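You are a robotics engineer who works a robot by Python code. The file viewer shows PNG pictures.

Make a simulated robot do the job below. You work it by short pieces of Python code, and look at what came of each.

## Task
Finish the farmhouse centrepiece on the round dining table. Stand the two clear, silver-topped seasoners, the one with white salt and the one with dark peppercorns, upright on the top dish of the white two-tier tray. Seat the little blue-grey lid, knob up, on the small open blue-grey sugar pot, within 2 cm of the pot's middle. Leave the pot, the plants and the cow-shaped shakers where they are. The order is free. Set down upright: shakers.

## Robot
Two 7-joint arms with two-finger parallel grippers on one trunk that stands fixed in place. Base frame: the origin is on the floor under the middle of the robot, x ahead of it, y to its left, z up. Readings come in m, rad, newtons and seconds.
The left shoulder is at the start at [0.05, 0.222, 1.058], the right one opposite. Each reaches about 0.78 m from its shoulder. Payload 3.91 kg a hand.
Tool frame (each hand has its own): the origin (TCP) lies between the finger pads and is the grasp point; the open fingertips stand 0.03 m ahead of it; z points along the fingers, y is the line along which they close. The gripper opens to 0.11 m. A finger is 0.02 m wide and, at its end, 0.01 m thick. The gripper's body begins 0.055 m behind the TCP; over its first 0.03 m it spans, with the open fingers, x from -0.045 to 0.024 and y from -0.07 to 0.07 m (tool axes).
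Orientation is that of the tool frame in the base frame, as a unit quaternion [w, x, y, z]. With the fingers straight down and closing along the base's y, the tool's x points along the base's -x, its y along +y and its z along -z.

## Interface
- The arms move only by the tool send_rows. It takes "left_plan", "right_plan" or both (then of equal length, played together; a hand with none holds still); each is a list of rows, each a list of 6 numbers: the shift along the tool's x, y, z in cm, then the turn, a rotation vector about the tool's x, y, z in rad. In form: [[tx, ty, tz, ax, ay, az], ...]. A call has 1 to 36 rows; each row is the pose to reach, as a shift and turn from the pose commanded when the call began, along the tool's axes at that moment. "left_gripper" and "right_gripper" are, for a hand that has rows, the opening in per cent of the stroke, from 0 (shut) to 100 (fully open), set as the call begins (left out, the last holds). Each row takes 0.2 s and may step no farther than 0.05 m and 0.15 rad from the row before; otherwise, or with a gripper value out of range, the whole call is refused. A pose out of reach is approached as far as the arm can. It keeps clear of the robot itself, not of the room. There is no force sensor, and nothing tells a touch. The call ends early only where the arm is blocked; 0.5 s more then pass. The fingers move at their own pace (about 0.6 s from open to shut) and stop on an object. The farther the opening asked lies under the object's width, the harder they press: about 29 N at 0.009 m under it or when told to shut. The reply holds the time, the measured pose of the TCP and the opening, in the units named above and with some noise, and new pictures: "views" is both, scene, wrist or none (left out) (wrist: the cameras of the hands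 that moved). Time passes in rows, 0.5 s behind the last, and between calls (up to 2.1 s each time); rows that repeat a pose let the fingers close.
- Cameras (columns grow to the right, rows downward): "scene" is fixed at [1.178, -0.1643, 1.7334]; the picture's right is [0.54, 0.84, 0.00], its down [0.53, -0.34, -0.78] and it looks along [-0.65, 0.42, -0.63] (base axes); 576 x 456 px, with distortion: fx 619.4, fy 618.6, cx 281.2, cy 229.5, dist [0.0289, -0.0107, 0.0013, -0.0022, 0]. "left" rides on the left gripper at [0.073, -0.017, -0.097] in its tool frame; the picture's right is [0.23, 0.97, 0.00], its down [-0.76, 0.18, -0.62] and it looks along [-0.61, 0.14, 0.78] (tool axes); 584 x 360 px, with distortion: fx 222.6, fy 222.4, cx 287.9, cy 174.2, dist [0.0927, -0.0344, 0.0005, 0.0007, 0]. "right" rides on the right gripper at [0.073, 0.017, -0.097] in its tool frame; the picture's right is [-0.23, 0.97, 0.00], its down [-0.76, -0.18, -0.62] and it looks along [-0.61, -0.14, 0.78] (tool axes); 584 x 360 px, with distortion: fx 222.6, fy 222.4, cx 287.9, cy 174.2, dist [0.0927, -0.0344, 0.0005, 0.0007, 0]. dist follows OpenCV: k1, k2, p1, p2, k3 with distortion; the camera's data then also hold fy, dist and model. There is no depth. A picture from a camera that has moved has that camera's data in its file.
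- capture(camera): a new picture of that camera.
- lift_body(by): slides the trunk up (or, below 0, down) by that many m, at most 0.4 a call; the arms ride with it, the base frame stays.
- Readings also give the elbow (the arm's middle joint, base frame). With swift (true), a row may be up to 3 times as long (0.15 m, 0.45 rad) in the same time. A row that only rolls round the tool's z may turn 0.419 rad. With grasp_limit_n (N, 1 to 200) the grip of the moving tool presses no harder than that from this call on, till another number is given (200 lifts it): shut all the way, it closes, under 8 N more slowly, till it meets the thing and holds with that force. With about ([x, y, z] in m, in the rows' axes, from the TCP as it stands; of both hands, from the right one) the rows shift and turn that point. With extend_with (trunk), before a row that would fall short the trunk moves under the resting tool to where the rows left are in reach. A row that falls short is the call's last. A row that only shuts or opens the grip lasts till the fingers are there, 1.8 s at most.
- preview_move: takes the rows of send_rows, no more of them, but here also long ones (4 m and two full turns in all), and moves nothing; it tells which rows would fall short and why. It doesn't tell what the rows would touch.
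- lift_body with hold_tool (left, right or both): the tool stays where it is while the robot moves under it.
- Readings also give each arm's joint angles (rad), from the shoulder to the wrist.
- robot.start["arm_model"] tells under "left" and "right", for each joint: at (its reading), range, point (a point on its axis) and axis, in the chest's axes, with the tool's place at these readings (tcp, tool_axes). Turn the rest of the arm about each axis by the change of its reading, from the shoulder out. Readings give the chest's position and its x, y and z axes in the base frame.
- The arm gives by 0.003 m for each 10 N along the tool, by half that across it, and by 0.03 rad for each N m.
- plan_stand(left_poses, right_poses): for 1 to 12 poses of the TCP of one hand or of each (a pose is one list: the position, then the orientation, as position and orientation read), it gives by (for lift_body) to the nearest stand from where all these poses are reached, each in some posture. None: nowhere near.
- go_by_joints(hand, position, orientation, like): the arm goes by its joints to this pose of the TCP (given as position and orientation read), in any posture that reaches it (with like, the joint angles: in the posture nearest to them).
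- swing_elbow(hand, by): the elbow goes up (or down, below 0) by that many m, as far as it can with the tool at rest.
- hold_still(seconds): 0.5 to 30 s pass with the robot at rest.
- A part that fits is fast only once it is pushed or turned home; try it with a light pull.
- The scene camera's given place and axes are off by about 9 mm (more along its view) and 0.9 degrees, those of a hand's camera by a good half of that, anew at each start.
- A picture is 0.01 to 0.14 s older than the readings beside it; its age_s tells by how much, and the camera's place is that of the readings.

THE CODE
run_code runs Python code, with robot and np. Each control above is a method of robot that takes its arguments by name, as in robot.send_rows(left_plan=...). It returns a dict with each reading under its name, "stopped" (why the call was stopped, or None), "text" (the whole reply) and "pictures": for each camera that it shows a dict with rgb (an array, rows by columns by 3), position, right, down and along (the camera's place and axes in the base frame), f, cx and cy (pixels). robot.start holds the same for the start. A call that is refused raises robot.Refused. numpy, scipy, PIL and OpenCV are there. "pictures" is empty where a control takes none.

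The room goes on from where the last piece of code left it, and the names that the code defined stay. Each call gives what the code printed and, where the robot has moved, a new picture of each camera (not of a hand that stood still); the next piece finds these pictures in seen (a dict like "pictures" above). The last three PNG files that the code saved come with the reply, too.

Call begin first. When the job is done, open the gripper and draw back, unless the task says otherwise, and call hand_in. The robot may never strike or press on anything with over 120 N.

Request:
begin()

```text
The code runs in /workdir/runs/start0.
time: 0.0
left_position: [0.349, 0.4011, 1.1485]
left_orientation: [0.0, 0.0, 1.0, 0.0]
left_finger_gap: 0.11
left_joint angles: [-0.051, 2.253, 0.384, 1.546, 2.272, -1.831, 0.227]
left_elbow: [0.0802, 0.4483, 1.2496]
right_position: [0.3414, 0.0163, 1.1546]
right_orientation: [0.001, 0.0, 1.0, 0.0]
right_finger_gap: 0.1102
right_joint angles: [2.159, 0.133, -1.312, 1.401, -1.009, 1.951, -1.682]
right_elbow: [0.2918, -0.2418, 1.2259]
trunk travel left (down, up): [-0.3, 0.182]
chest position: [0.001, -0.0004, 1.0572]
chest axes: [[1.0, -0.0004, 0.0], [0.0004, 1.0, 0.0], [0.0, 0.0, 1.0]]
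at 0 s; pictures: scene, right, left
```

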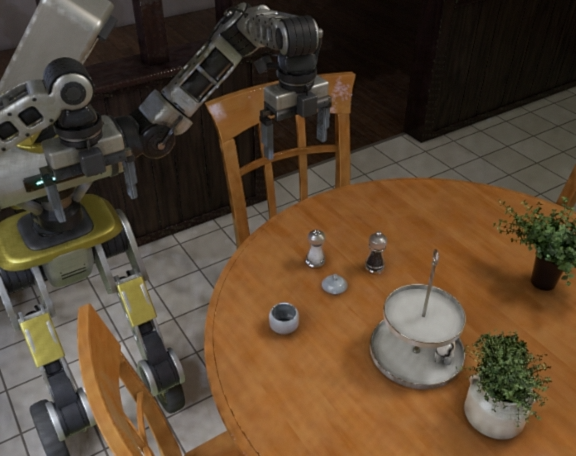

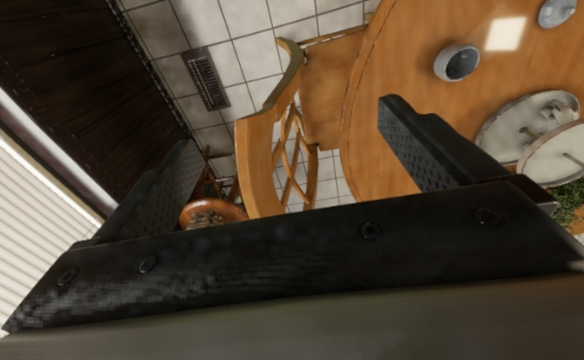

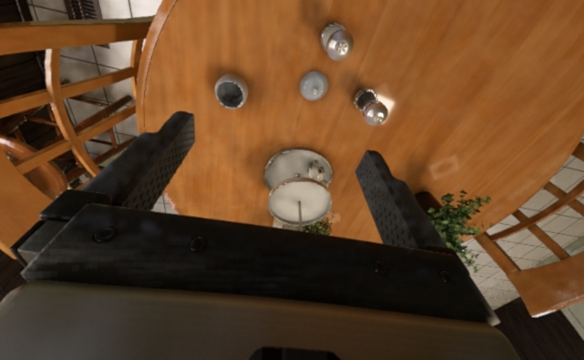

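```python
import cv2, json
from PIL import Image
S=robot.start
print(S.keys())
for k,v in S['pictures'].items():
    print(k,{a:(b if a!='rgb' else b.shape) for a,b in v.items()})
print(S['arm_model'])
def save(img,name,scale=2,crop=None):
    if crop: img=img[crop[1]:crop[3],crop[0]:crop[2]]
    im=cv2.resize(np.ascontiguousarray(img),None,fx=scale,fy=scale,interpolation=cv2.INTER_CUBIC)
    Image.fromarray(im).save(name)
save(S['pictures']['scene']['rgb'],'a.png',4,(240,200,576,456))
save(S['pictures']['left']['rgb'],'b.png',4,(180,0,480,250))
```

```text
dict_keys(['stopped', 'text', 'time', 'left_position', 'left_orientation', 'left_finger_gap', 'left_joint angles', 'left_elbow', 'right_position', 'right_orientation', 'right_finger_gap', 'right_joint angles', 'right_elbow', 'trunk travel left (down, up)', 'chest position', 'chest axes', 'pictures', 'arm_model'])
scene {'position': array([ 1.178 , -0.1643,  1.7334]), 'right': array([0.5388, 0.8425, 0.    ]), 'down': array([ 0.5305, -0.3393, -0.7768]), 'along': array([-0.6544,  0.4185, -0.6297]), 'f': 619.4, 'cx': 281.2, 'cy': 229.5, 'fy': 618.6, 'dist': array([ 0.0289, -0.0107,  0.0013, -0.0022,  0.    ]), 'model': 'radial', 'age_s': 0.052, 'rgb': (456, 576, 3)}
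right {'position': array([0.2675, 0.033 , 1.2523]), 'right': array([0.227 , 0.9739, 0.0018]), 'down': array([ 0.7611, -0.1785,  0.6237]), 'along': array([ 0.6077, -0.1402, -0.7817]), 'f': 222.6, 'cx': 287.9, 'cy': 174.2, 'fy': 222.4, 'dist': array([ 0.0927, -0.0344,  0.0005,  0.0007,  0.    ]), 'model': 'radial', 'age_s': 0.032, 'rgb': (360, 584, 3)}
left {'position': array([0.2776, 0.3841, 1.2455]), 'right': array([-0.2277,  0.9737, -0.0018]), 'down': array([0.7604, 0.1789, 0.6244]), 'along': array([ 0.6083,  0.1407, -0.7812]), 'f': 222.6, 'cx': 287.9, 'cy': 174.2, 'fy': 222.4, 'dist': array([ 0.0927, -0.0344,  0.0005,  0.0007,  0.    ]), 'model': 'radial', 'age_s': 0.05, 'rgb': (360, 584, 3)}
{'left': {'at': [-0.04992, 2.25322, 0.3831, 1.54584, 2.27277, -1.83172, 0.22707], 'range': [[-1.15192, 2.96706], [-0.40143, 2.56563], [-2.56563, 2.56563], [0.03491, 2.51327], [-2.86234, 2.86234], [-2.00713, 2.00713], [-3.00197, 3.00197]], 'point': [[0.05, 0.1578, 0.0], [0.05, 0.2222, 0.0], [0.0528, 0.2915, 0.0562], [0.0782, 0.4485, 0.1923], [0.1651, 0.4441, 0.2287], [0.3494, 0.4018, 0.2794], [0.3495, 0.4018, 0.2244]], 'axis': [[0.0, -1.0, 0.0], [0.9988, 0.0, -0.0499], [-0.0315, -0.776, -0.63], [0.3375, 0.585, -0.7375], [-0.9413, 0.2164, -0.2591], [-0.224, -0.9746, -0.0001], [-0.0012, 0.0002, 1.0]], 'slides': [False, False, False, False, False, False, False], 'tcp': [0.3497, 0.4017, 0.0894], 'tool_axes': [[-1.0, -0.0011, -0.0012], [-0.0011, 1.0, -0.0002], [0.0012, -0.0002, -1.0]]}, 'right': {'at': [2.15967, 0.13334, -1.31319, 1.4015, -1.00845, 1.95163, -1.68302], 'range': [[-1.15192, 2.96706], [-0.40143, 2.56563], [-2.56563, 2.56563], [0.03491, 2.51327], [-2.86234, 2.86234], [-2.00713, 2.00713], [-3.00197, 3.00197]], 'point': [[0.05, -0.1578, 0.0], [0.05, -0.2222, 0.0], [0.1236, -0.2341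, 0.0491], [0.2946, -0.2426, 0.1695], [0.3206, -0.1635, 0.2137], [0.3411, 0.0171, 0.2865], [0.3411, 0.0172, 0.2315]], 'axis': [[0.0, -1.0, 0.0], [0.5554, 0.0, -0.8316], [0.8242, -0.133, 0.5505], [-0.5653, -0.2525, 0.7853], [0.1047, 0.9223, 0.3719], [-0.9936, 0.1128, 0.0], [0.0, 0.0002, -1.0]], 'slides': [False, False, False, False, False, False, False], 'tcp': [0.3411, 0.0172, 0.0965], 'tool_axes': [[-1.0, 0.0009, 0.0], [0.0009, 1.0, 0.0002], [0.0, 0.0002, -1.0]]}}
at 0 s; pictures: a.png, b.png
```

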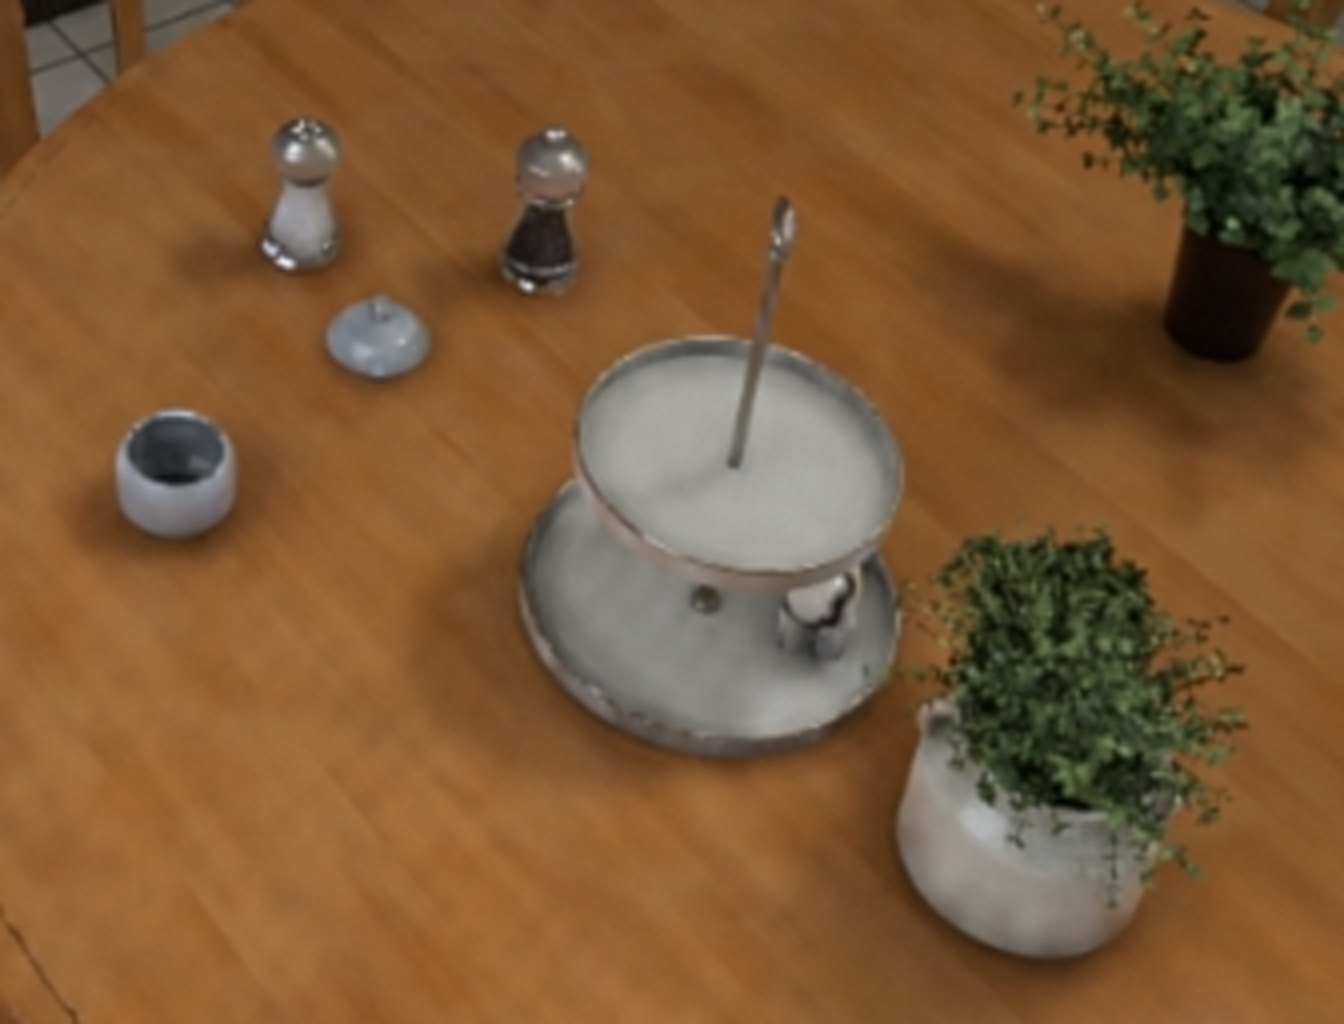

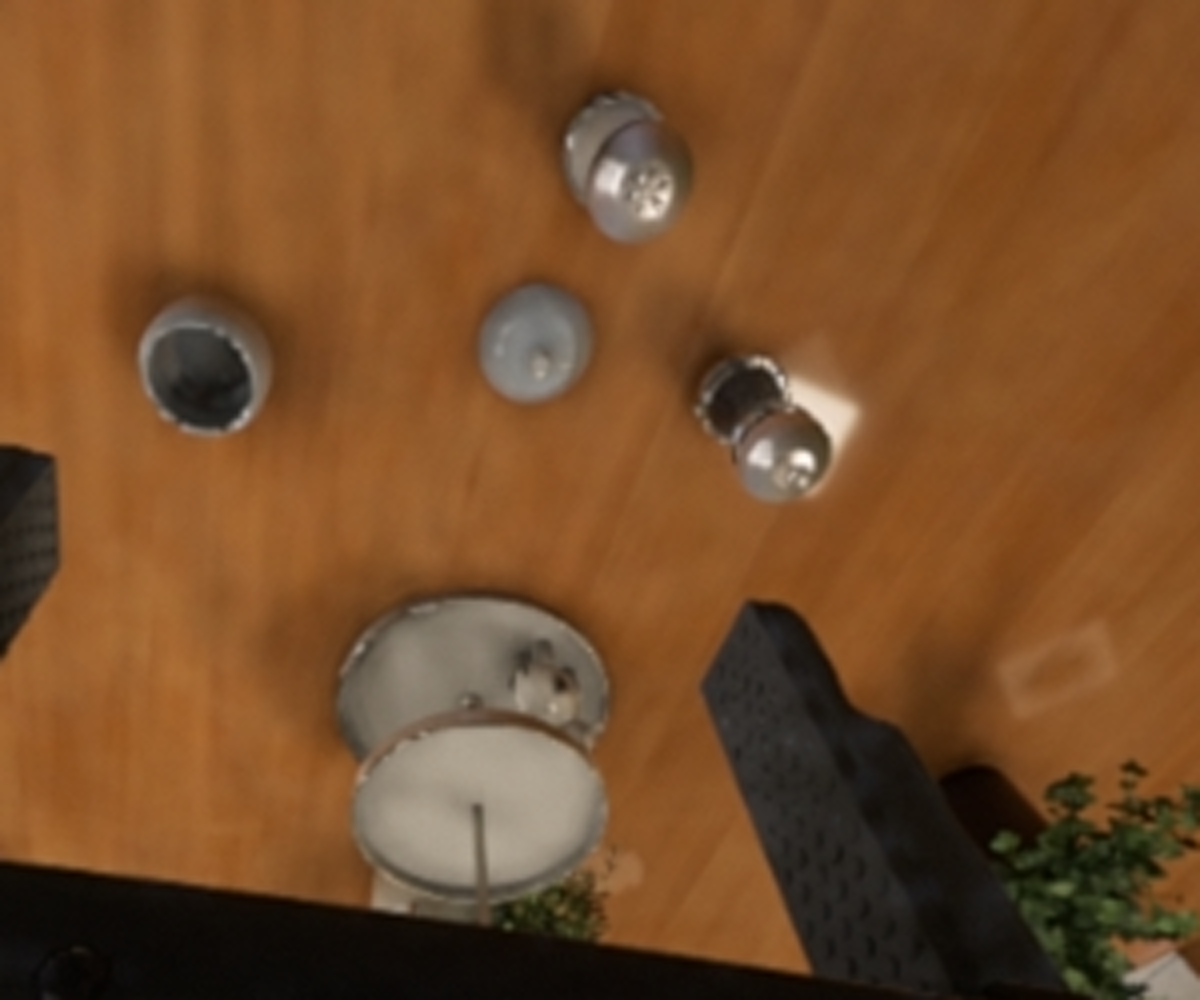

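```python
from scipy.spatial.transform import Rotation as Rot
def camK(c): return np.array([[c['f'],0,c['cx']],[0,c['fy'],c['cy']],[0,0,1.]])
def camR(c): return np.array([c['right'],c['down'],c['along']]).T
def ray(c,uv):
    p=cv2.undistortPoints(np.array([[uv]],float),camK(c),np.array(c['dist'],float))[0,0]
    d=camR(c)@np.array([p[0],p[1],1.]); return np.array(c['position']),d/np.linalg.norm(d)
def proj(c,P):
    P=np.atleast_2d(np.array(P,float)); Q=(P-c['position'])@camR(c)
    return cv2.projectPoints(Q,np.zeros(3),np.zeros(3),camK(c),np.array(c['dist'],float))[0][:,0]
def tri(obs):
    A=np.zeros((3,3));b=np.zeros(3);rs=[]
    for c,uv in obs:
        o,d=ray(c,uv);M=np.eye(3)-np.outer(d,d);A+=M;b+=M@o;rs.append((o,M))
    p=np.linalg.solve(A,b); return p,[round(float(np.linalg.norm(M@(p-o))),4) for o,M in rs]
def onz(c,uv,z):
    o,d=ray(c,uv);return o+d*(z-o[2])/d[2]
np.set_printoptions(precision=4,suppress=True)
P0=S['pictures'];sc=P0['scene'];l0=P0['left'];r0=P0['right']
A=lambda u,v:(240+(u+.5)/4-.5,200+(v+.5)/4-.5)
B=lambda u,v:(180+(u+.5)/4-.5,(v+.5)/4-.5)
for n,a,b in [('salt top',(308,126),(650,192)),('pepper top',(554,132),(796,472)),('knob',(380,302),(541,365)),('pot rim',(176,448),(198,378)),('rod base',(735,465),(477,806)),('lower ball',(706,598),(470,703))]:
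    print(n,tri([(sc,A(*a)),(l0,B(*b))]))
print(tri([(sc,A(176,448)),(l0,B(198,378)),(r0,(462,64))]))
save(r0['rgb'],'a.png',4,(384,0,584,230))
```

```text
salt top (array([0.3227, 0.476 , 0.865 ]), [0.0, 0.0])
pepper top (array([0.4082, 0.5784, 0.8734]), [0.0016, 0.0016])
knob (array([0.4082, 0.467 , 0.8037]), [0.0004, 0.0004])
pot rim (array([0.4485, 0.3083, 0.8148]), [0.0002, 0.0002])
rod base (array([0.6437, 0.4958, 0.8704]), [0.0, 0.0])
lower ball (array([0.643 , 0.4949, 0.7744]), [0.0006, 0.0006])
(array([0.4449, 0.309 , 0.8108]), [0.0012, 0.005, 0.0055])
at 0 s; pictures: a.png
```

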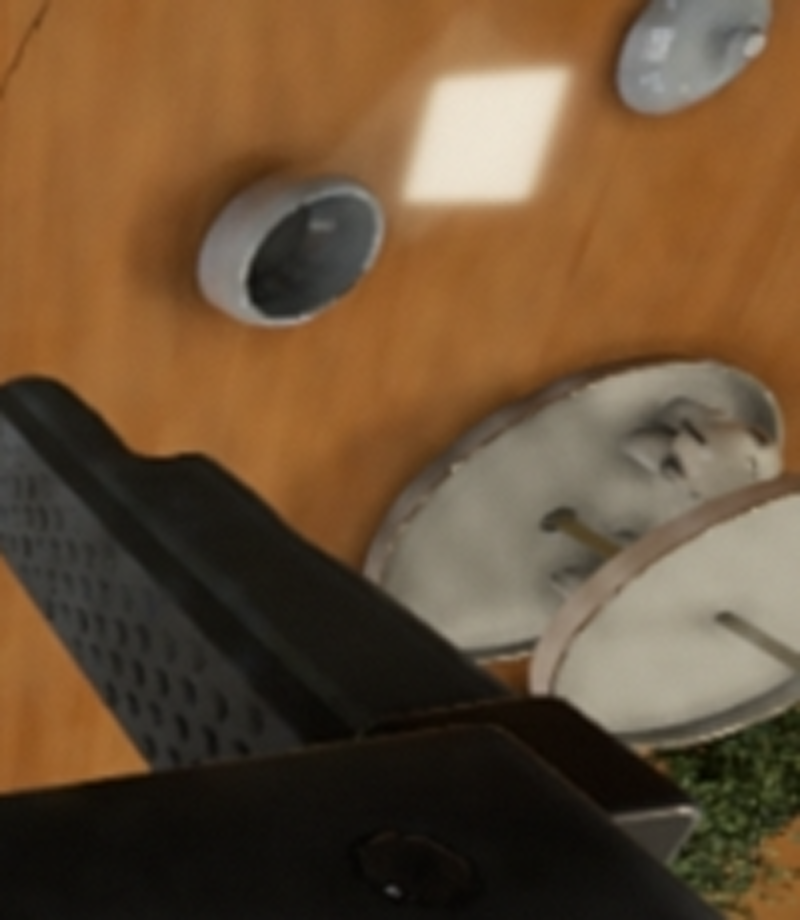

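```python
def onvert(c,uv,xy):
    o,d=ray(c,uv); t=np.dot(np.array(xy)-o[:2],d[:2])/np.dot(d[:2],d[:2]); return o+t*d
print('rod top',onvert(sc,A(785,197),(0.6435,0.4955)))
for uv in [(577,440),(903,480),(720,338),(770,572)]: print('rim',onz(sc,A(*uv),0.885), np.linalg.norm(onz(sc,A(*uv),0.885)[:2]-[0.6435,0.4955]))
print('salt base',onvert(sc,A(301,243),(0.3227,0.476)),'pep',onvert(sc,A(540,265),(0.4082,0.5784)))
for z in (0.9,0.95,1.0,1.05):
    print(z,'chairL',onz(sc,(208,102),z),onz(sc,(355,73),z),'chairR',onz(sc,(82,306),z),onz(sc,(110,450),z))
for uv in [(206,340),(215,280),(250,235),(300,200),(380,180),(470,183),(215,400),(240,450)]: print('edge',onz(sc,uv,0.76))
print('plant',onz(sc,(495,420),0.76),onz(sc,(545,282),0.76))
print('chairR corner',tri([(sc,(82,306)),(r0,(280,40))]))
save(sc['rgb'],'a.png',2)
save(l0['rgb'],'b.png',2)
save(r0['rgb'],'c.png',2)
```

```text
rod top [0.6419 0.4942 1.0369]
rim [0.6011 0.4332 0.885 ] 0.07535712378087868
rim [0.7011 0.5434 0.885 ] 0.07496763053101224
rim [0.5859 0.5366 0.885 ] 0.07077716072692941
rim [0.7089 0.4534 0.885 ] 0.07776115198275756
salt base [0.3222 0.4753 0.7777] pep [0.4102 0.5804 0.7766]
0.9 chairL [-0.2893  0.5259  0.9   ] [-0.2151  0.9988  0.9   ] chairR [ 0.3029 -0.0409  0.9   ] [ 0.6118 -0.1018  0.9   ]
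0.95 chairL [-0.2013  0.4845  0.95  ] [-0.1315  0.929   0.95  ] chairR [ 0.3554 -0.0483  0.95  ] [ 0.6457 -0.1056  0.95  ]
1.0 chairL [-0.1132  0.443   1.    ] [-0.048   0.8592  1.    ] chairR [ 0.4079 -0.0557  1.    ] [ 0.6797 -0.1093  1.    ]
1.05 chairL [-0.0252  0.4016  1.05  ] [0.0356 0.7895 1.05  ] chairR [ 0.4604 -0.0631  1.05  ] [ 0.7137 -0.1131  1.05  ]
edge [0.3858 0.1602 0.76  ]
edge [0.2388 0.2584 0.76  ]
edge [0.1431 0.4061 0.76  ]
edge [0.0885 0.5917 0.76  ]
edge [0.1302 0.8307 0.76  ]
edge [0.2747 1.0296 0.76  ]
edge [0.5244 0.108  0.76  ]
edge [0.6383 0.0967 0.76  ]
plant [0.8339 0.5138 0.76  ] [0.6449 0.8828 0.76  ]
chairR corner (array([ 0.3097, -0.0147,  0.9011]), [0.0269, 0.0269])
at 0 s; pictures: a.png, b.png, c.png
```

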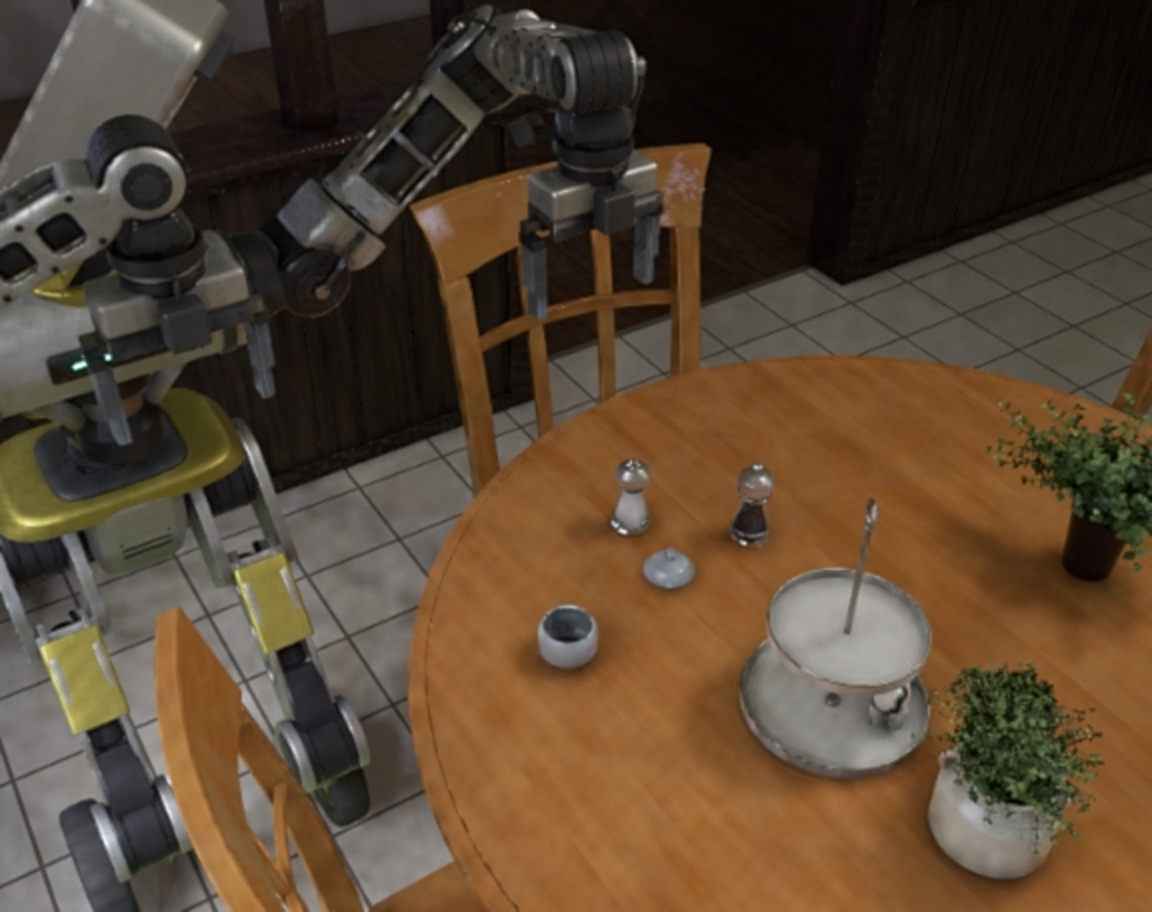

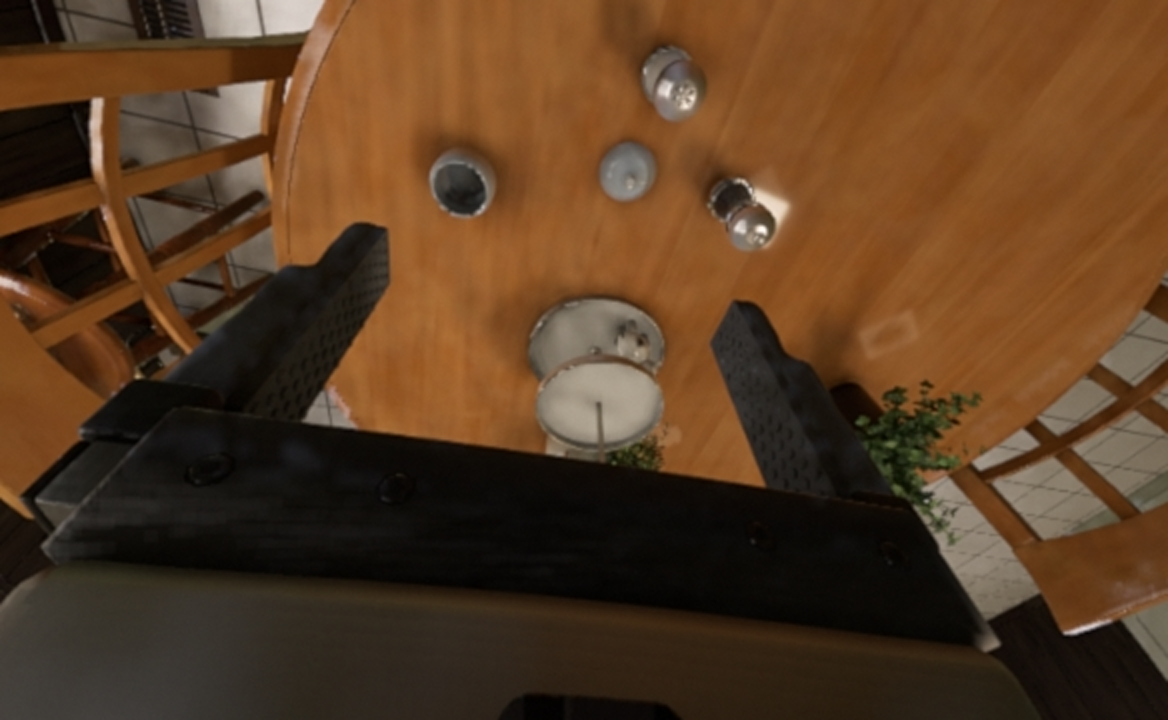

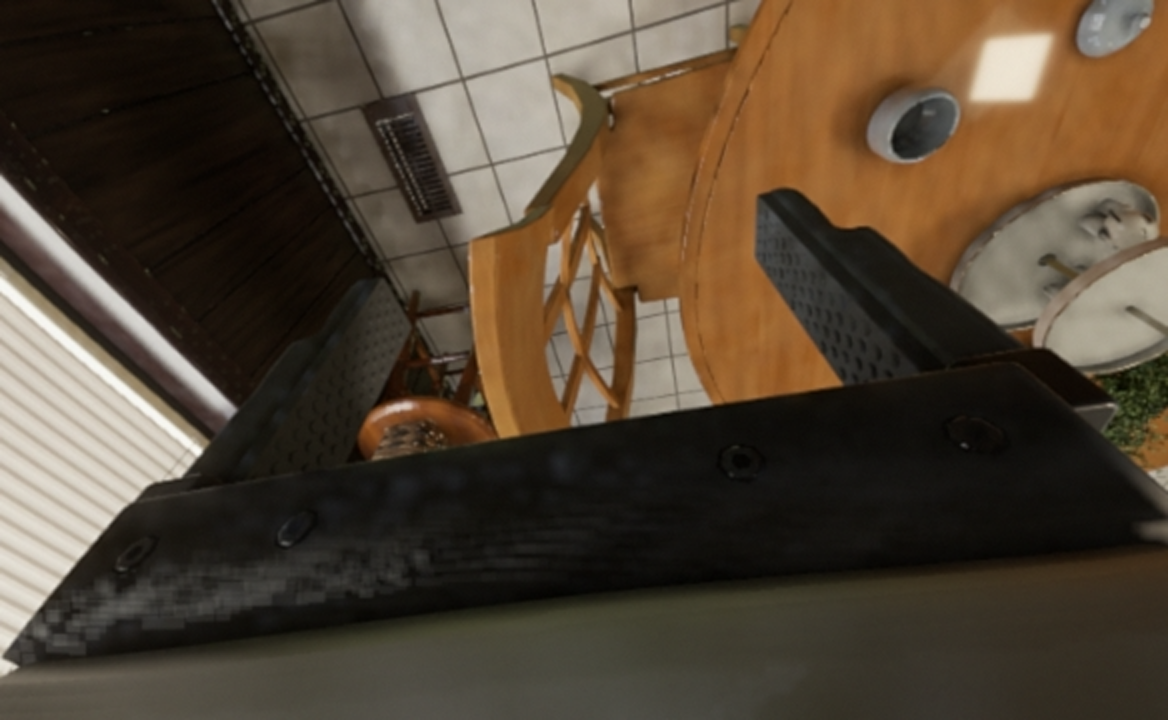

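```python
from scipy.spatial.transform import Slerp
def q2R(q): return Rot.from_quat([q[1],q[2],q[3],q[0]])
def R2q(R): q=R.as_quat(); return [q[3],q[0],q[1],q[2]]
DOWN=q2R([0,0,1,0])
def ori(head=0,tilt=0,roll=0):
    # head: heading about z (deg); tilt: fingers lean toward heading; roll about tool z
    return Rot.from_euler('z',head,degrees=True)*Rot.from_euler('y',-tilt,degrees=True)*DOWN*Rot.from_euler('z',roll,degrees=True)
cmd={h:(np.array(S[h+'_position']),DOWN) for h in('left','right')}
last=S
def mkrows(h,wps,step=0.03,astep=0.1,hold=1):
    p0,R0=cmd[h];rows=[];pa,Ra=p0,R0
    for p,R in wps:
        p=np.array(p,float); R=Ra if R is None else R
        n=max(1,int(np.ceil(max(np.linalg.norm(p-pa)/step,(Ra.inv()*R).magnitude()/astep))))
        sl=Slerp([0,1],Rot.concatenate([Ra,R]))
        for i in range(1,n+1):
            t=i/n;pp=pa+(p-pa)*t;RR=sl(t)
            rows.append(list(R0.inv().apply(pp-p0)*100)+list((R0.inv()*RR).as_rotvec()))
        pa,Ra=p,R
    rows+= [rows[-1]]*hold
    return [[float(x) for x in r] for r in rows],(pa,Ra)
def report(h,r):
    p=np.array(r[h+'_position']);R=q2R(r[h+'_orientation'])
    print(h,'t',r['time'],'pos',p,'err',p-cmd[h][0],'rot',(R*cmd[h][1].inv()).as_rotvec(),'gap',r[h+'_finger_gap'],'stop',r['stopped'])
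    print('   j',r[h+'_joint angles'],'elbow',r[h+'_elbow'],'chest',r['chest position'])
def move(h,wps,grip=None,step=0.03,astep=0.1,hold=1,views='both',**kw):
    global last
    rows,end=mkrows(h,wps,step,astep,hold)
    a={h+'_plan':rows}
    if grip is not None:a[h+'_gripper']=grip
    if views: a['views']=views
    r=robot.send_rows(**a,**kw);last=r;cmd[h]=end;report(h,r)
    if r['stopped'] or np.linalg.norm(np.array(r[h+'_position'])-end[0])>0.008: print('!!',r['text'])
    return r
def prev(h,wps):
    rows,end=mkrows(h,wps,0.05,0.15,0); r=robot.preview_move(**{h+'_plan':rows}); print(r['text'])
V={'l0':l0,'r0':r0,'sc':sc}
prev('left',[((0.36,0.40,0.98),ori(0,0))])
r=move('left',[((0.36,0.42,0.98),ori(0,0))],hold=3)
V['l1']=r['pictures']['left']
save(V['l1']['rgb'],'a.png',2)
```

```text
every row is in reach
left t 1.9 pos [0.3612 0.4223 0.9787] err [ 0.0012  0.0023 -0.0013] rot [0.    0.002 0.   ] gap 0.11 stop None
   j [-0.106, 1.976, 0.173, 1.841, 1.974, -1.517, 0.316] elbow [0.0825, 0.4948, 1.1755] chest [0.001, -0.0003, 1.0572]
at 2 s; pictures: scene, left, a.png
```

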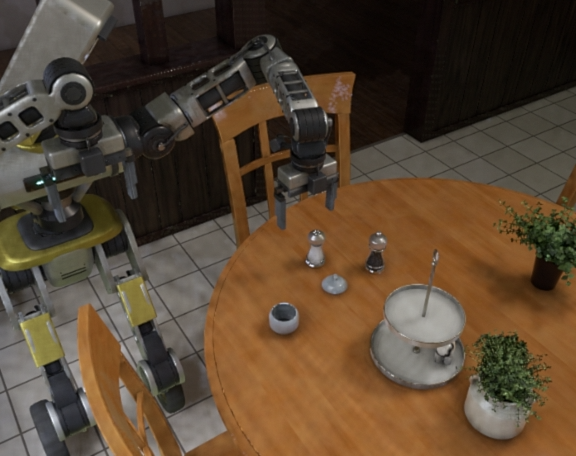

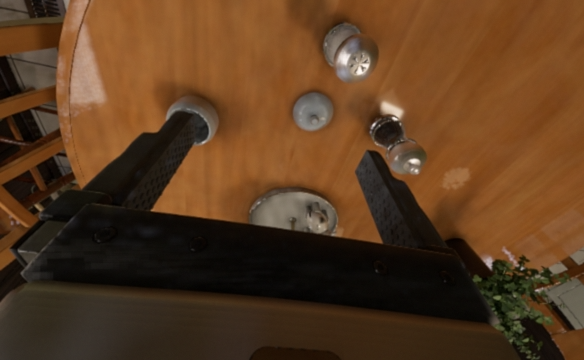

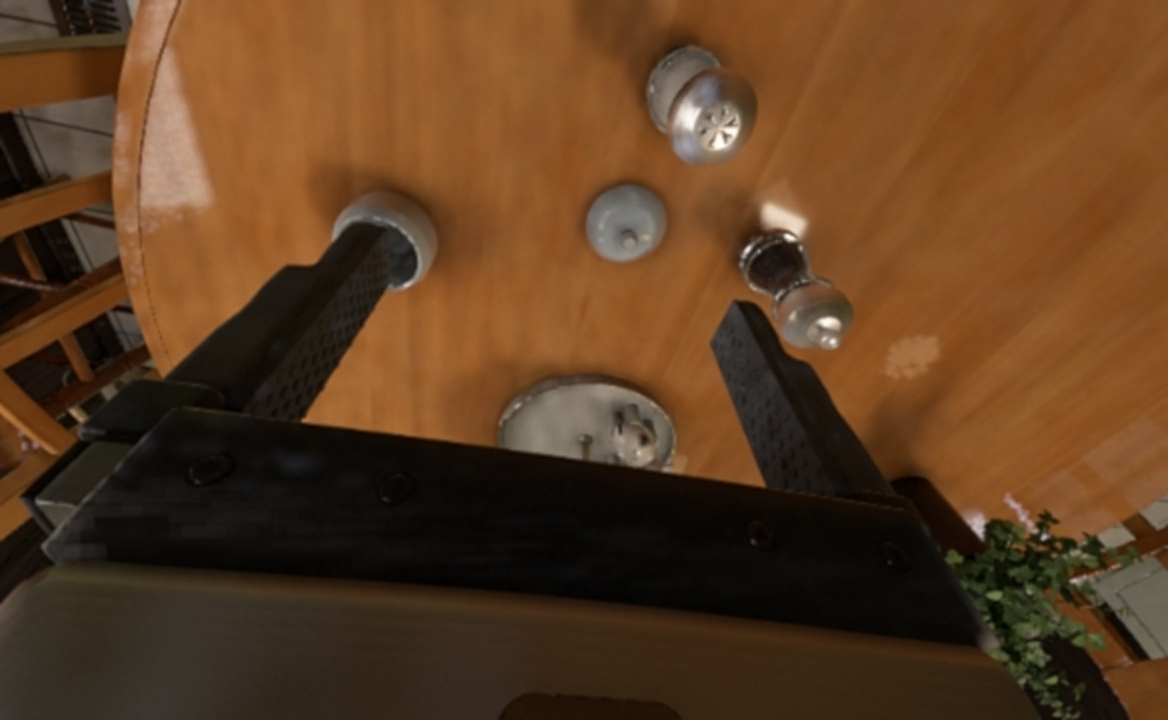

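```python
cmd['left']=(cmd['left'][0]+np.array([0.0008,0.0014,-0.0005]),cmd['left'][1])
r=move('left',[((0.33,0.41,0.95),ori(20,25))],hold=3)
V['l2']=r['pictures']['left']
r=move('left',[((0.43,0.38,0.94),ori(70,20))],hold=3)
V['l3']=r['pictures']['left']
r=move('left',[((0.41,0.47,0.96),ori(-30,15))],hold=3)
V['l4']=r['pictures']['left']
for k,n in zip(['l2','l3','l4'],'abc'): save(V[k]['rgb'],n+'.png',3,(60,0,520,260))
```

```text
left t 3.8 pos [0.3308 0.4109 0.9487] err [ 0.0008  0.0009 -0.0013] rot [-0.001  -0.0021  0.0007] gap 0.11 stop None
   j [0.616, 2.04, -0.567, 2.332, 1.566, -1.096, 0.929] elbow [-0.008, 0.4922, 1.1688] chest [-0.0, 0.0002, 1.056]
left t 6.3 pos [0.43   0.3786 0.9392] err [ 0.     -0.0014 -0.0008] rot [ 0.0043 -0.0015  0.0011] gap 0.11 stop None
   j [-0.557, 2.258, 0.431, 1.894, 1.712, -1.292, 1.901] elbow [0.1684, 0.4487, 1.2132] chest [-0.0008, 0.0001, 1.0569]
left t 10.6 pos [0.4092 0.4695 0.9599] err [-0.0008 -0.0005 -0.0001] rot [-0.0016 -0.0037  0.0009] gap 0.11 stop None
   j [-0.222, 1.733, 0.354, 1.655, 1.84, -1.438, -0.384] elbow [0.0796, 0.5149, 1.1066] chest [-0.0008, 0.0001, 1.0569]
at 11 s; pictures: scene, left, a.png, b.png, c.png
```

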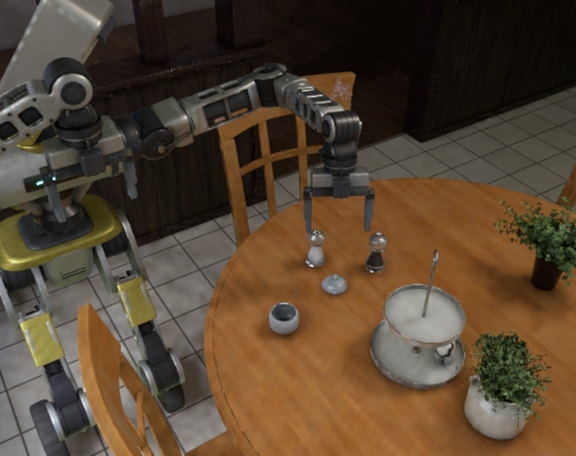

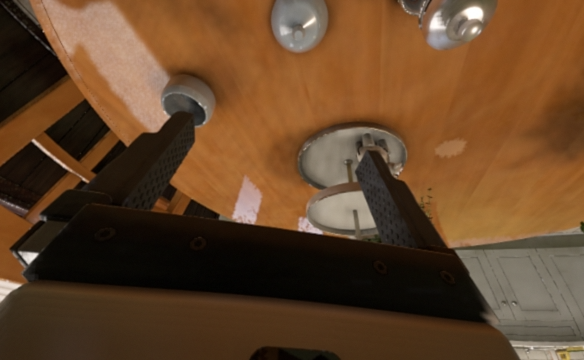

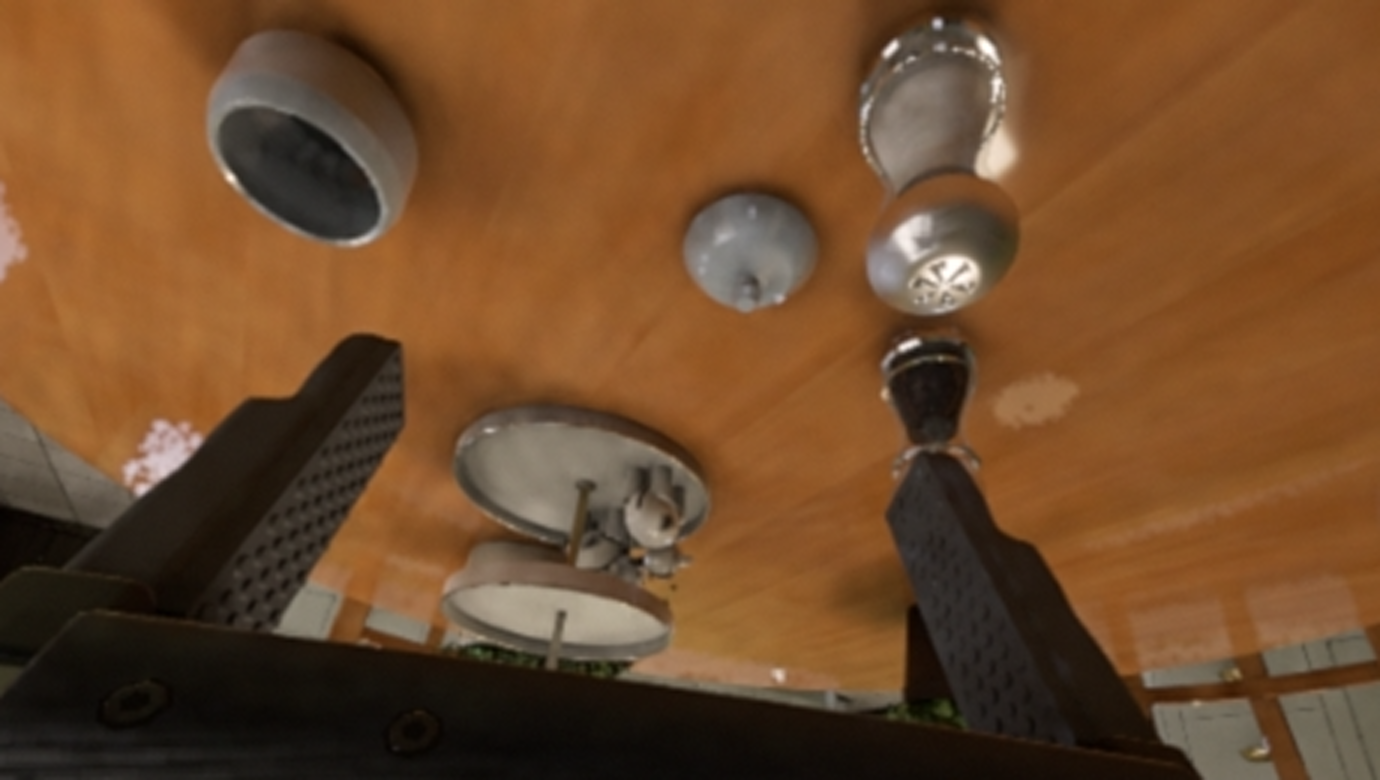

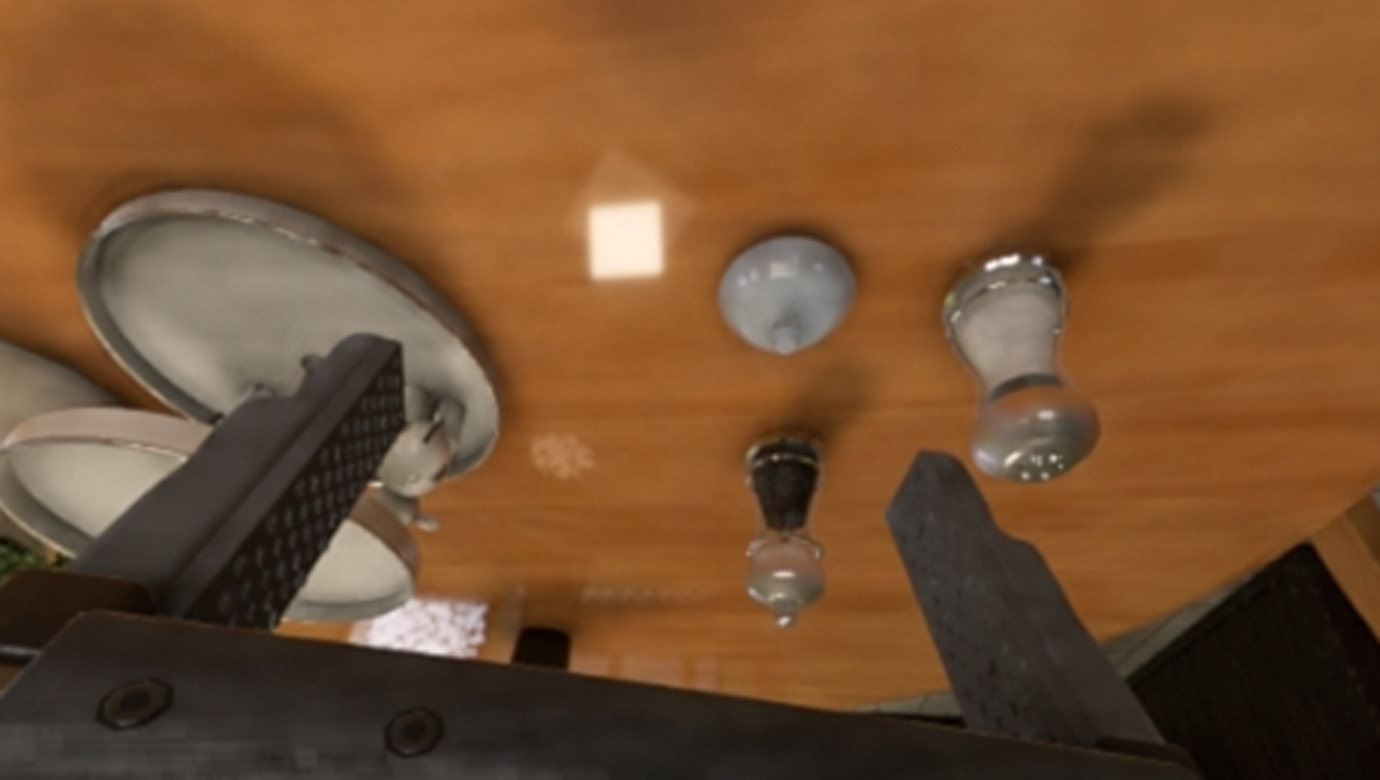

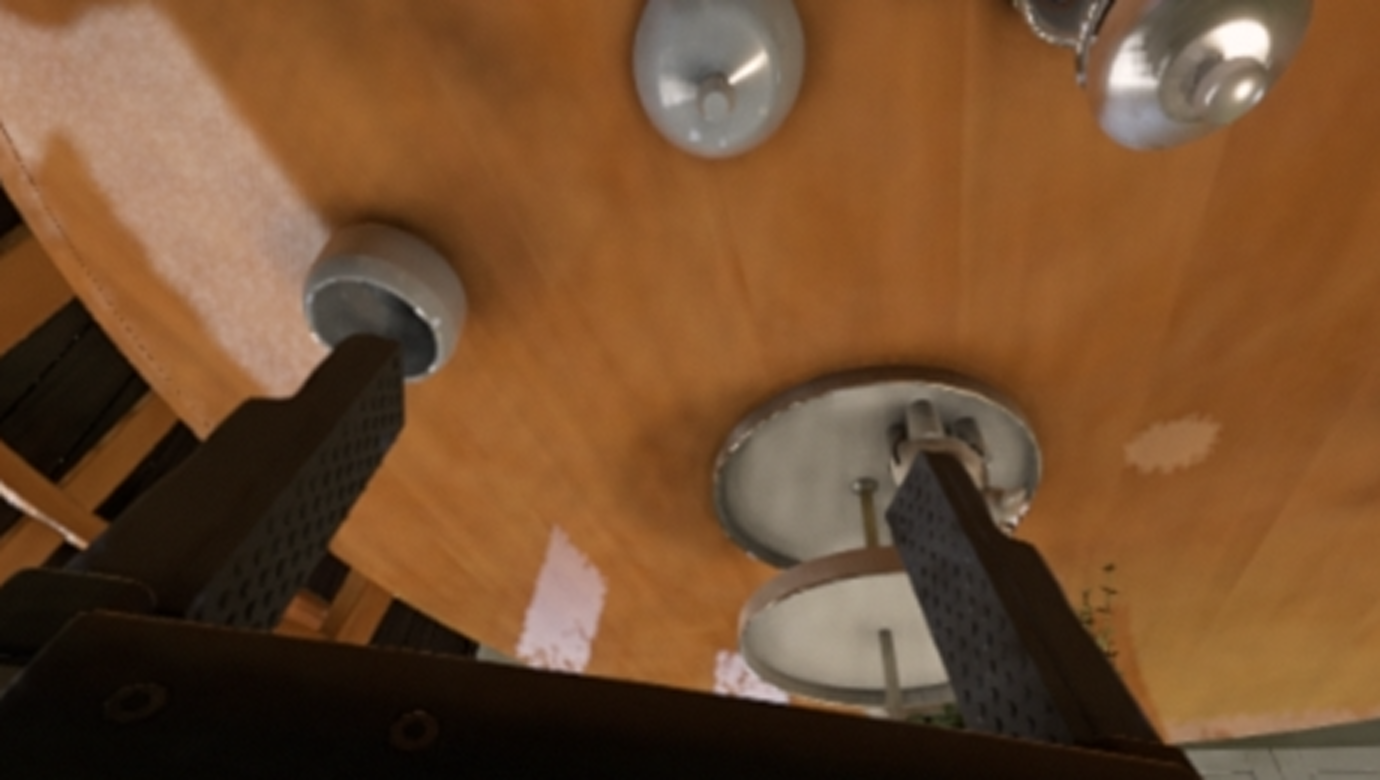

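```python
from scipy.optimize import least_squares
C=lambda u,v:(60+(u+.5)/3-.5,(v+.5)/3-.5)
D=lambda u,v:((u+.5)/2-.5,(v+.5)/2-.5)
OBS=[('l0','salt',B(650,192)),('l0','pep',B(796,472)),('l0','knob',B(541,365)),('l0','rod',B(477,806)),('l0','ball',B(470,703)),
('l1','salt',D(718,127)),('l1','pep',D(826,339)),('l1','knob',D(630,240)),('l1','ball',D(584,440)),
('l2','salt',C(944,283)),('l2','knob',C(750,301)),('l2','rod',C(561,611)),('l2','ball',C(586,486)),
('l3','salt',C(1036,465)),('l3','knob',C(786,345)),('l3','pep',C(786,622)),
('l4','knob',C(715,104)),('l4','pep',C(1243,88)),('l4','rod',C(885,630)),('l4','ball',C(865,486)),
('sc','salt',A(308,126)),('sc','pep',A(554,132)),('sc','knob',A(380,302)),('sc','rod',A(735,465)),('sc','ball',A(706,598))]
def corr(c,x):
    R=camR(c);d=dict(c);d['position']=c['position']+R@x[:3];R2=R@Rot.from_rotvec(x[3:6]).as_matrix()
    d['right'],d['down'],d['along']=R2.T;return d
def BA(OBS):
    names=sorted({o[1] for o in OBS});kinds='lrs'
    x0=np.r_[np.zeros(18),np.concatenate([tri([(V[o[0]],o[2]) for o in OBS if o[1]==n])[0] for n in names])]
    def f(x):
        res=[]
        for v,n,uv in OBS:
            k=kinds.index(v[0]);i=names.index(n)
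            res+=list((proj(corr(V[v],x[6*k:6*k+6]),x[18+3*i:21+3*i])[0]-uv)/0.8)
        for k,(a,b) in enumerate([(0.003,0.005),(0.003,0.005),(0.006,0.009)]):
            res+=list(x[6*k:6*k+3]/a)+list(x[6*k+3:6*k+6]/b)
        return np.array(res)
    s=least_squares(f,x0,loss='soft_l1',f_scale=2);x=s.x
    sd=np.sqrt(np.diag(np.linalg.inv(s.jac.T@s.jac)))
    for k in range(3):print(kinds[k],x[6*k:6*k+6])
    pts={n:x[18+3*i:21+3*i] for i,n in enumerate(names)}
    for i,n in enumerate(names):print(n,pts[n],sd[18+3*i:21+3*i])
    print([(o[0],o[1],tuple(np.round(e*0.8,1).tolist())) for o,e in zip(OBS,s.fun[:2*len(OBS)].reshape(-1,2))])
    return {kinds[k]:x[6*k:6*k+6] for k in range(3)},pts
CAL,PT=BA(OBS)
def cv_(k): return corr(V[k],CAL[k[0]])
# fingertip check
c=cv_('l4');p=np.array(last['left_position']);R=q2R(last['left_orientation'])
for t in [(0.01,-.055,.03),(-0.01,-.055,.03),(0.01,.055,.03),(-0.01,.055,.03)]:
    for cc in (V['l4'],c):
        u=proj(cc,p+R.apply(t))[0];print(t,((u[0]-60+.5)*3,(u[1]+.5)*3))
```

```text
l [ 0.0018 -0.0018  0.0009 -0.0024  0.0071 -0.001 ]
r [-0.  0. -0. -0. -0.  0.]
s [ 0.0019  0.0011 -0.0021 -0.0047  0.0026 -0.007 ]
ball [0.6476 0.5034 0.7648] [0.0018 0.0014 0.0022]
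knob [0.4093 0.4737 0.7931] [0.0008 0.0008 0.0022]
pep [0.4103 0.5876 0.8655] [0.0011 0.0015 0.0021]
rod [0.6481 0.5034 0.8622] [0.0019 0.0013 0.0019]
salt [0.3235 0.4819 0.8505] [0.0011 0.0009 0.0019]
[('l0', 'salt', (-0.8, 0.2)), ('l0', 'pep', (0.9, 1.4)), ('l0', 'knob', (0.0, -0.4)), ('l0', 'rod', (0.1, -0.5)), ('l0', 'ball', (0.4, -0.1)), ('l1', 'salt', (0.2, -0.1)), ('l1', 'pep', (2.7, 0.0)), ('l1', 'knob', (-0.5, 0.9)), ('l1', 'ball', (0.2, 0.1)), ('l2', 'salt', (0.5, 0.7)), ('l2', 'knob', (-0.7, 0.7)), ('l2', 'rod', (0.3, 0.1)), ('l2', 'ball', (-0.0, -0.1)), ('l3', 'salt', (0.2, -0.3)), ('l3', 'knob', (0.1, -0.6)), ('l3', 'pep', (-0.6, -0.6)), ('l4', 'knob', (0.6, -0.8)), ('l4', 'pep', (-1.1, -0.3)), ('l4', 'rod', (-0.4, 0.2)), ('l4', 'ball', (-0.3, 0.2)), ('sc', 'salt', (-0.4, 1.1)), ('sc', 'pep', (0.2, -0.5)), ('sc', 'knob', (-0.2, -0.5)), ('sc', 'rod', (0.3, 0.0)), ('sc', 'ball', (0.1, 0.1))]
(0.01, -0.055, 0.03) (np.float64(417.5114373776612), np.float64(327.6739343357511))
(0.01, -0.055, 0.03) (np.float64(400.6680982640246), np.float64(332.84246721115426))
(-0.01, -0.055, 0.03) (np.float64(419.66156905036024), np.float64(416.69493610614427))
(-0.01, -0.055, 0.03) (np.float64(403.79995072578805), np.float64(422.13424328436))
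(0.01, 0.055, 0.03) (np.float64(939.117360937646), np.float64(439.397599302555))
(0.01, 0.055, 0.03) (np.float64(926.8991355737819), np.float64(445.997913412359))
(-0.01, 0.055, 0.03) (np.float64(899.4625842593007), np.float64(510.4790784840236))
(-0.01, 0.055, 0.03) (np.float64(887.7587367157098), np.float64(516.5564110217553))
at 11 s; pictures: none, as the robot has not moved
```

```python
def ortho(k,z,x0,x1,y0,y1,res=0.001,img=None):
    c=cv_(k);xs=np.arange(x0,x1,res);ys=np.arange(y0,y1,res)
    X,Y=np.meshgrid(xs,ys);uv=proj(c,np.c_[X.ravel(),Y.ravel(),np.full(X.size,z)]).reshape(X.shape+(2,)).astype(np.float32)
    return cv2.remap(c['rgb'] if img is None else img,uv[...,0],uv[...,1],cv2.INTER_CUBIC)
def hp(im):
    g=np.log(im.astype(np.float32)[...,0]+5);return cv2.GaussianBlur(g,(0,0),1.5)-cv2.GaussianBlur(g,(0,0),6)
for a,b,box in [('l1','l2',(0.46,0.54,0.38,0.52)),('l1','l3',(0.44,0.53,0.37,0.44)),('l2','l4',(0.46,0.54,0.38,0.52)),('l0','l4',(0.46,0.54,0.38,0.56)),('l1','l4',(0.46,0.54,0.38,0.56)),('l1','l3',(0.33,0.42,0.37,0.43)),('l2','l3',(0.33,0.5,0.37,0.43))]:
    zs=np.arange(0.735,0.785,0.002);s=[]
    for z in zs:
        p=hp(ortho(a,z,*box))[6:-6,6:-6];q=hp(ortho(b,z,*box))[6:-6,6:-6];s.append(np.corrcoef(p.ravel(),q.ravel())[0,1])
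    print(a,b,zs[np.argmax(s)].round(3),np.round(max(s),2))
def vplane(k,xy,z0,z1,w=0.04,res=0.00025):
    c=cv_(k);d=np.array(xy)-c['position'][:2];d/=np.linalg.norm(d);rt=np.array([d[1],-d[0]])
    ss=np.arange(-w,w,res);zs=np.arange(z1,z0,-res);Sx,Z=np.meshgrid(ss,zs)
    P=np.c_[xy[0]+Sx.ravel()*rt[0],xy[1]+Sx.ravel()*rt[1],Z.ravel()]
    uv=proj(c,P).reshape(Z.shape+(2,)).astype(np.float32)
    im=cv2.remap(c['rgb'],uv[...,0],uv[...,1],cv2.INTER_CUBIC)
    for z in np.arange(np.ceil(z0*100)/100,z1,0.01):
        v=int((z1-z)/res);cv2.line(im,(0,v),(12,v),(255,255,0));cv2.putText(im,'%.2f'%z,(14,v+4),0,0.4,(255,255,0))
    for s_ in np.arange(-0.03,0.031,0.01):
        u=int((s_+w)/res);cv2.line(im,(u,0),(u,im.shape[0] if abs(s_)<1e-6 else 12),(0,255,255))
    return im
Image.fromarray(np.hstack([vplane('l2',PT['salt'][:2],0.72,0.88),vplane('l3',PT['salt'][:2],0.72,0.88),vplane('sc',PT['salt'][:2],0.72,0.88),vplane('l3',PT['pep'][:2],0.72,0.88),vplane('sc',PT['pep'][:2],0.72,0.88)])).save('a.png')
Image.fromarray(np.hstack([vplane(k,PT['knob'][:2],0.72,0.82) for k in('l2','l3','sc')])).save('b.png')
```

```text
l1 l2 0.755 0.65
l1 l3 0.761 0.43
l2 l4 0.759 0.63
l0 l4 0.759 0.57
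l1 l4 0.763 0.62
l1 l3 0.743 0.16
l2 l3 0.753 0.02
at 11 s; pictures: a.png, b.png
```

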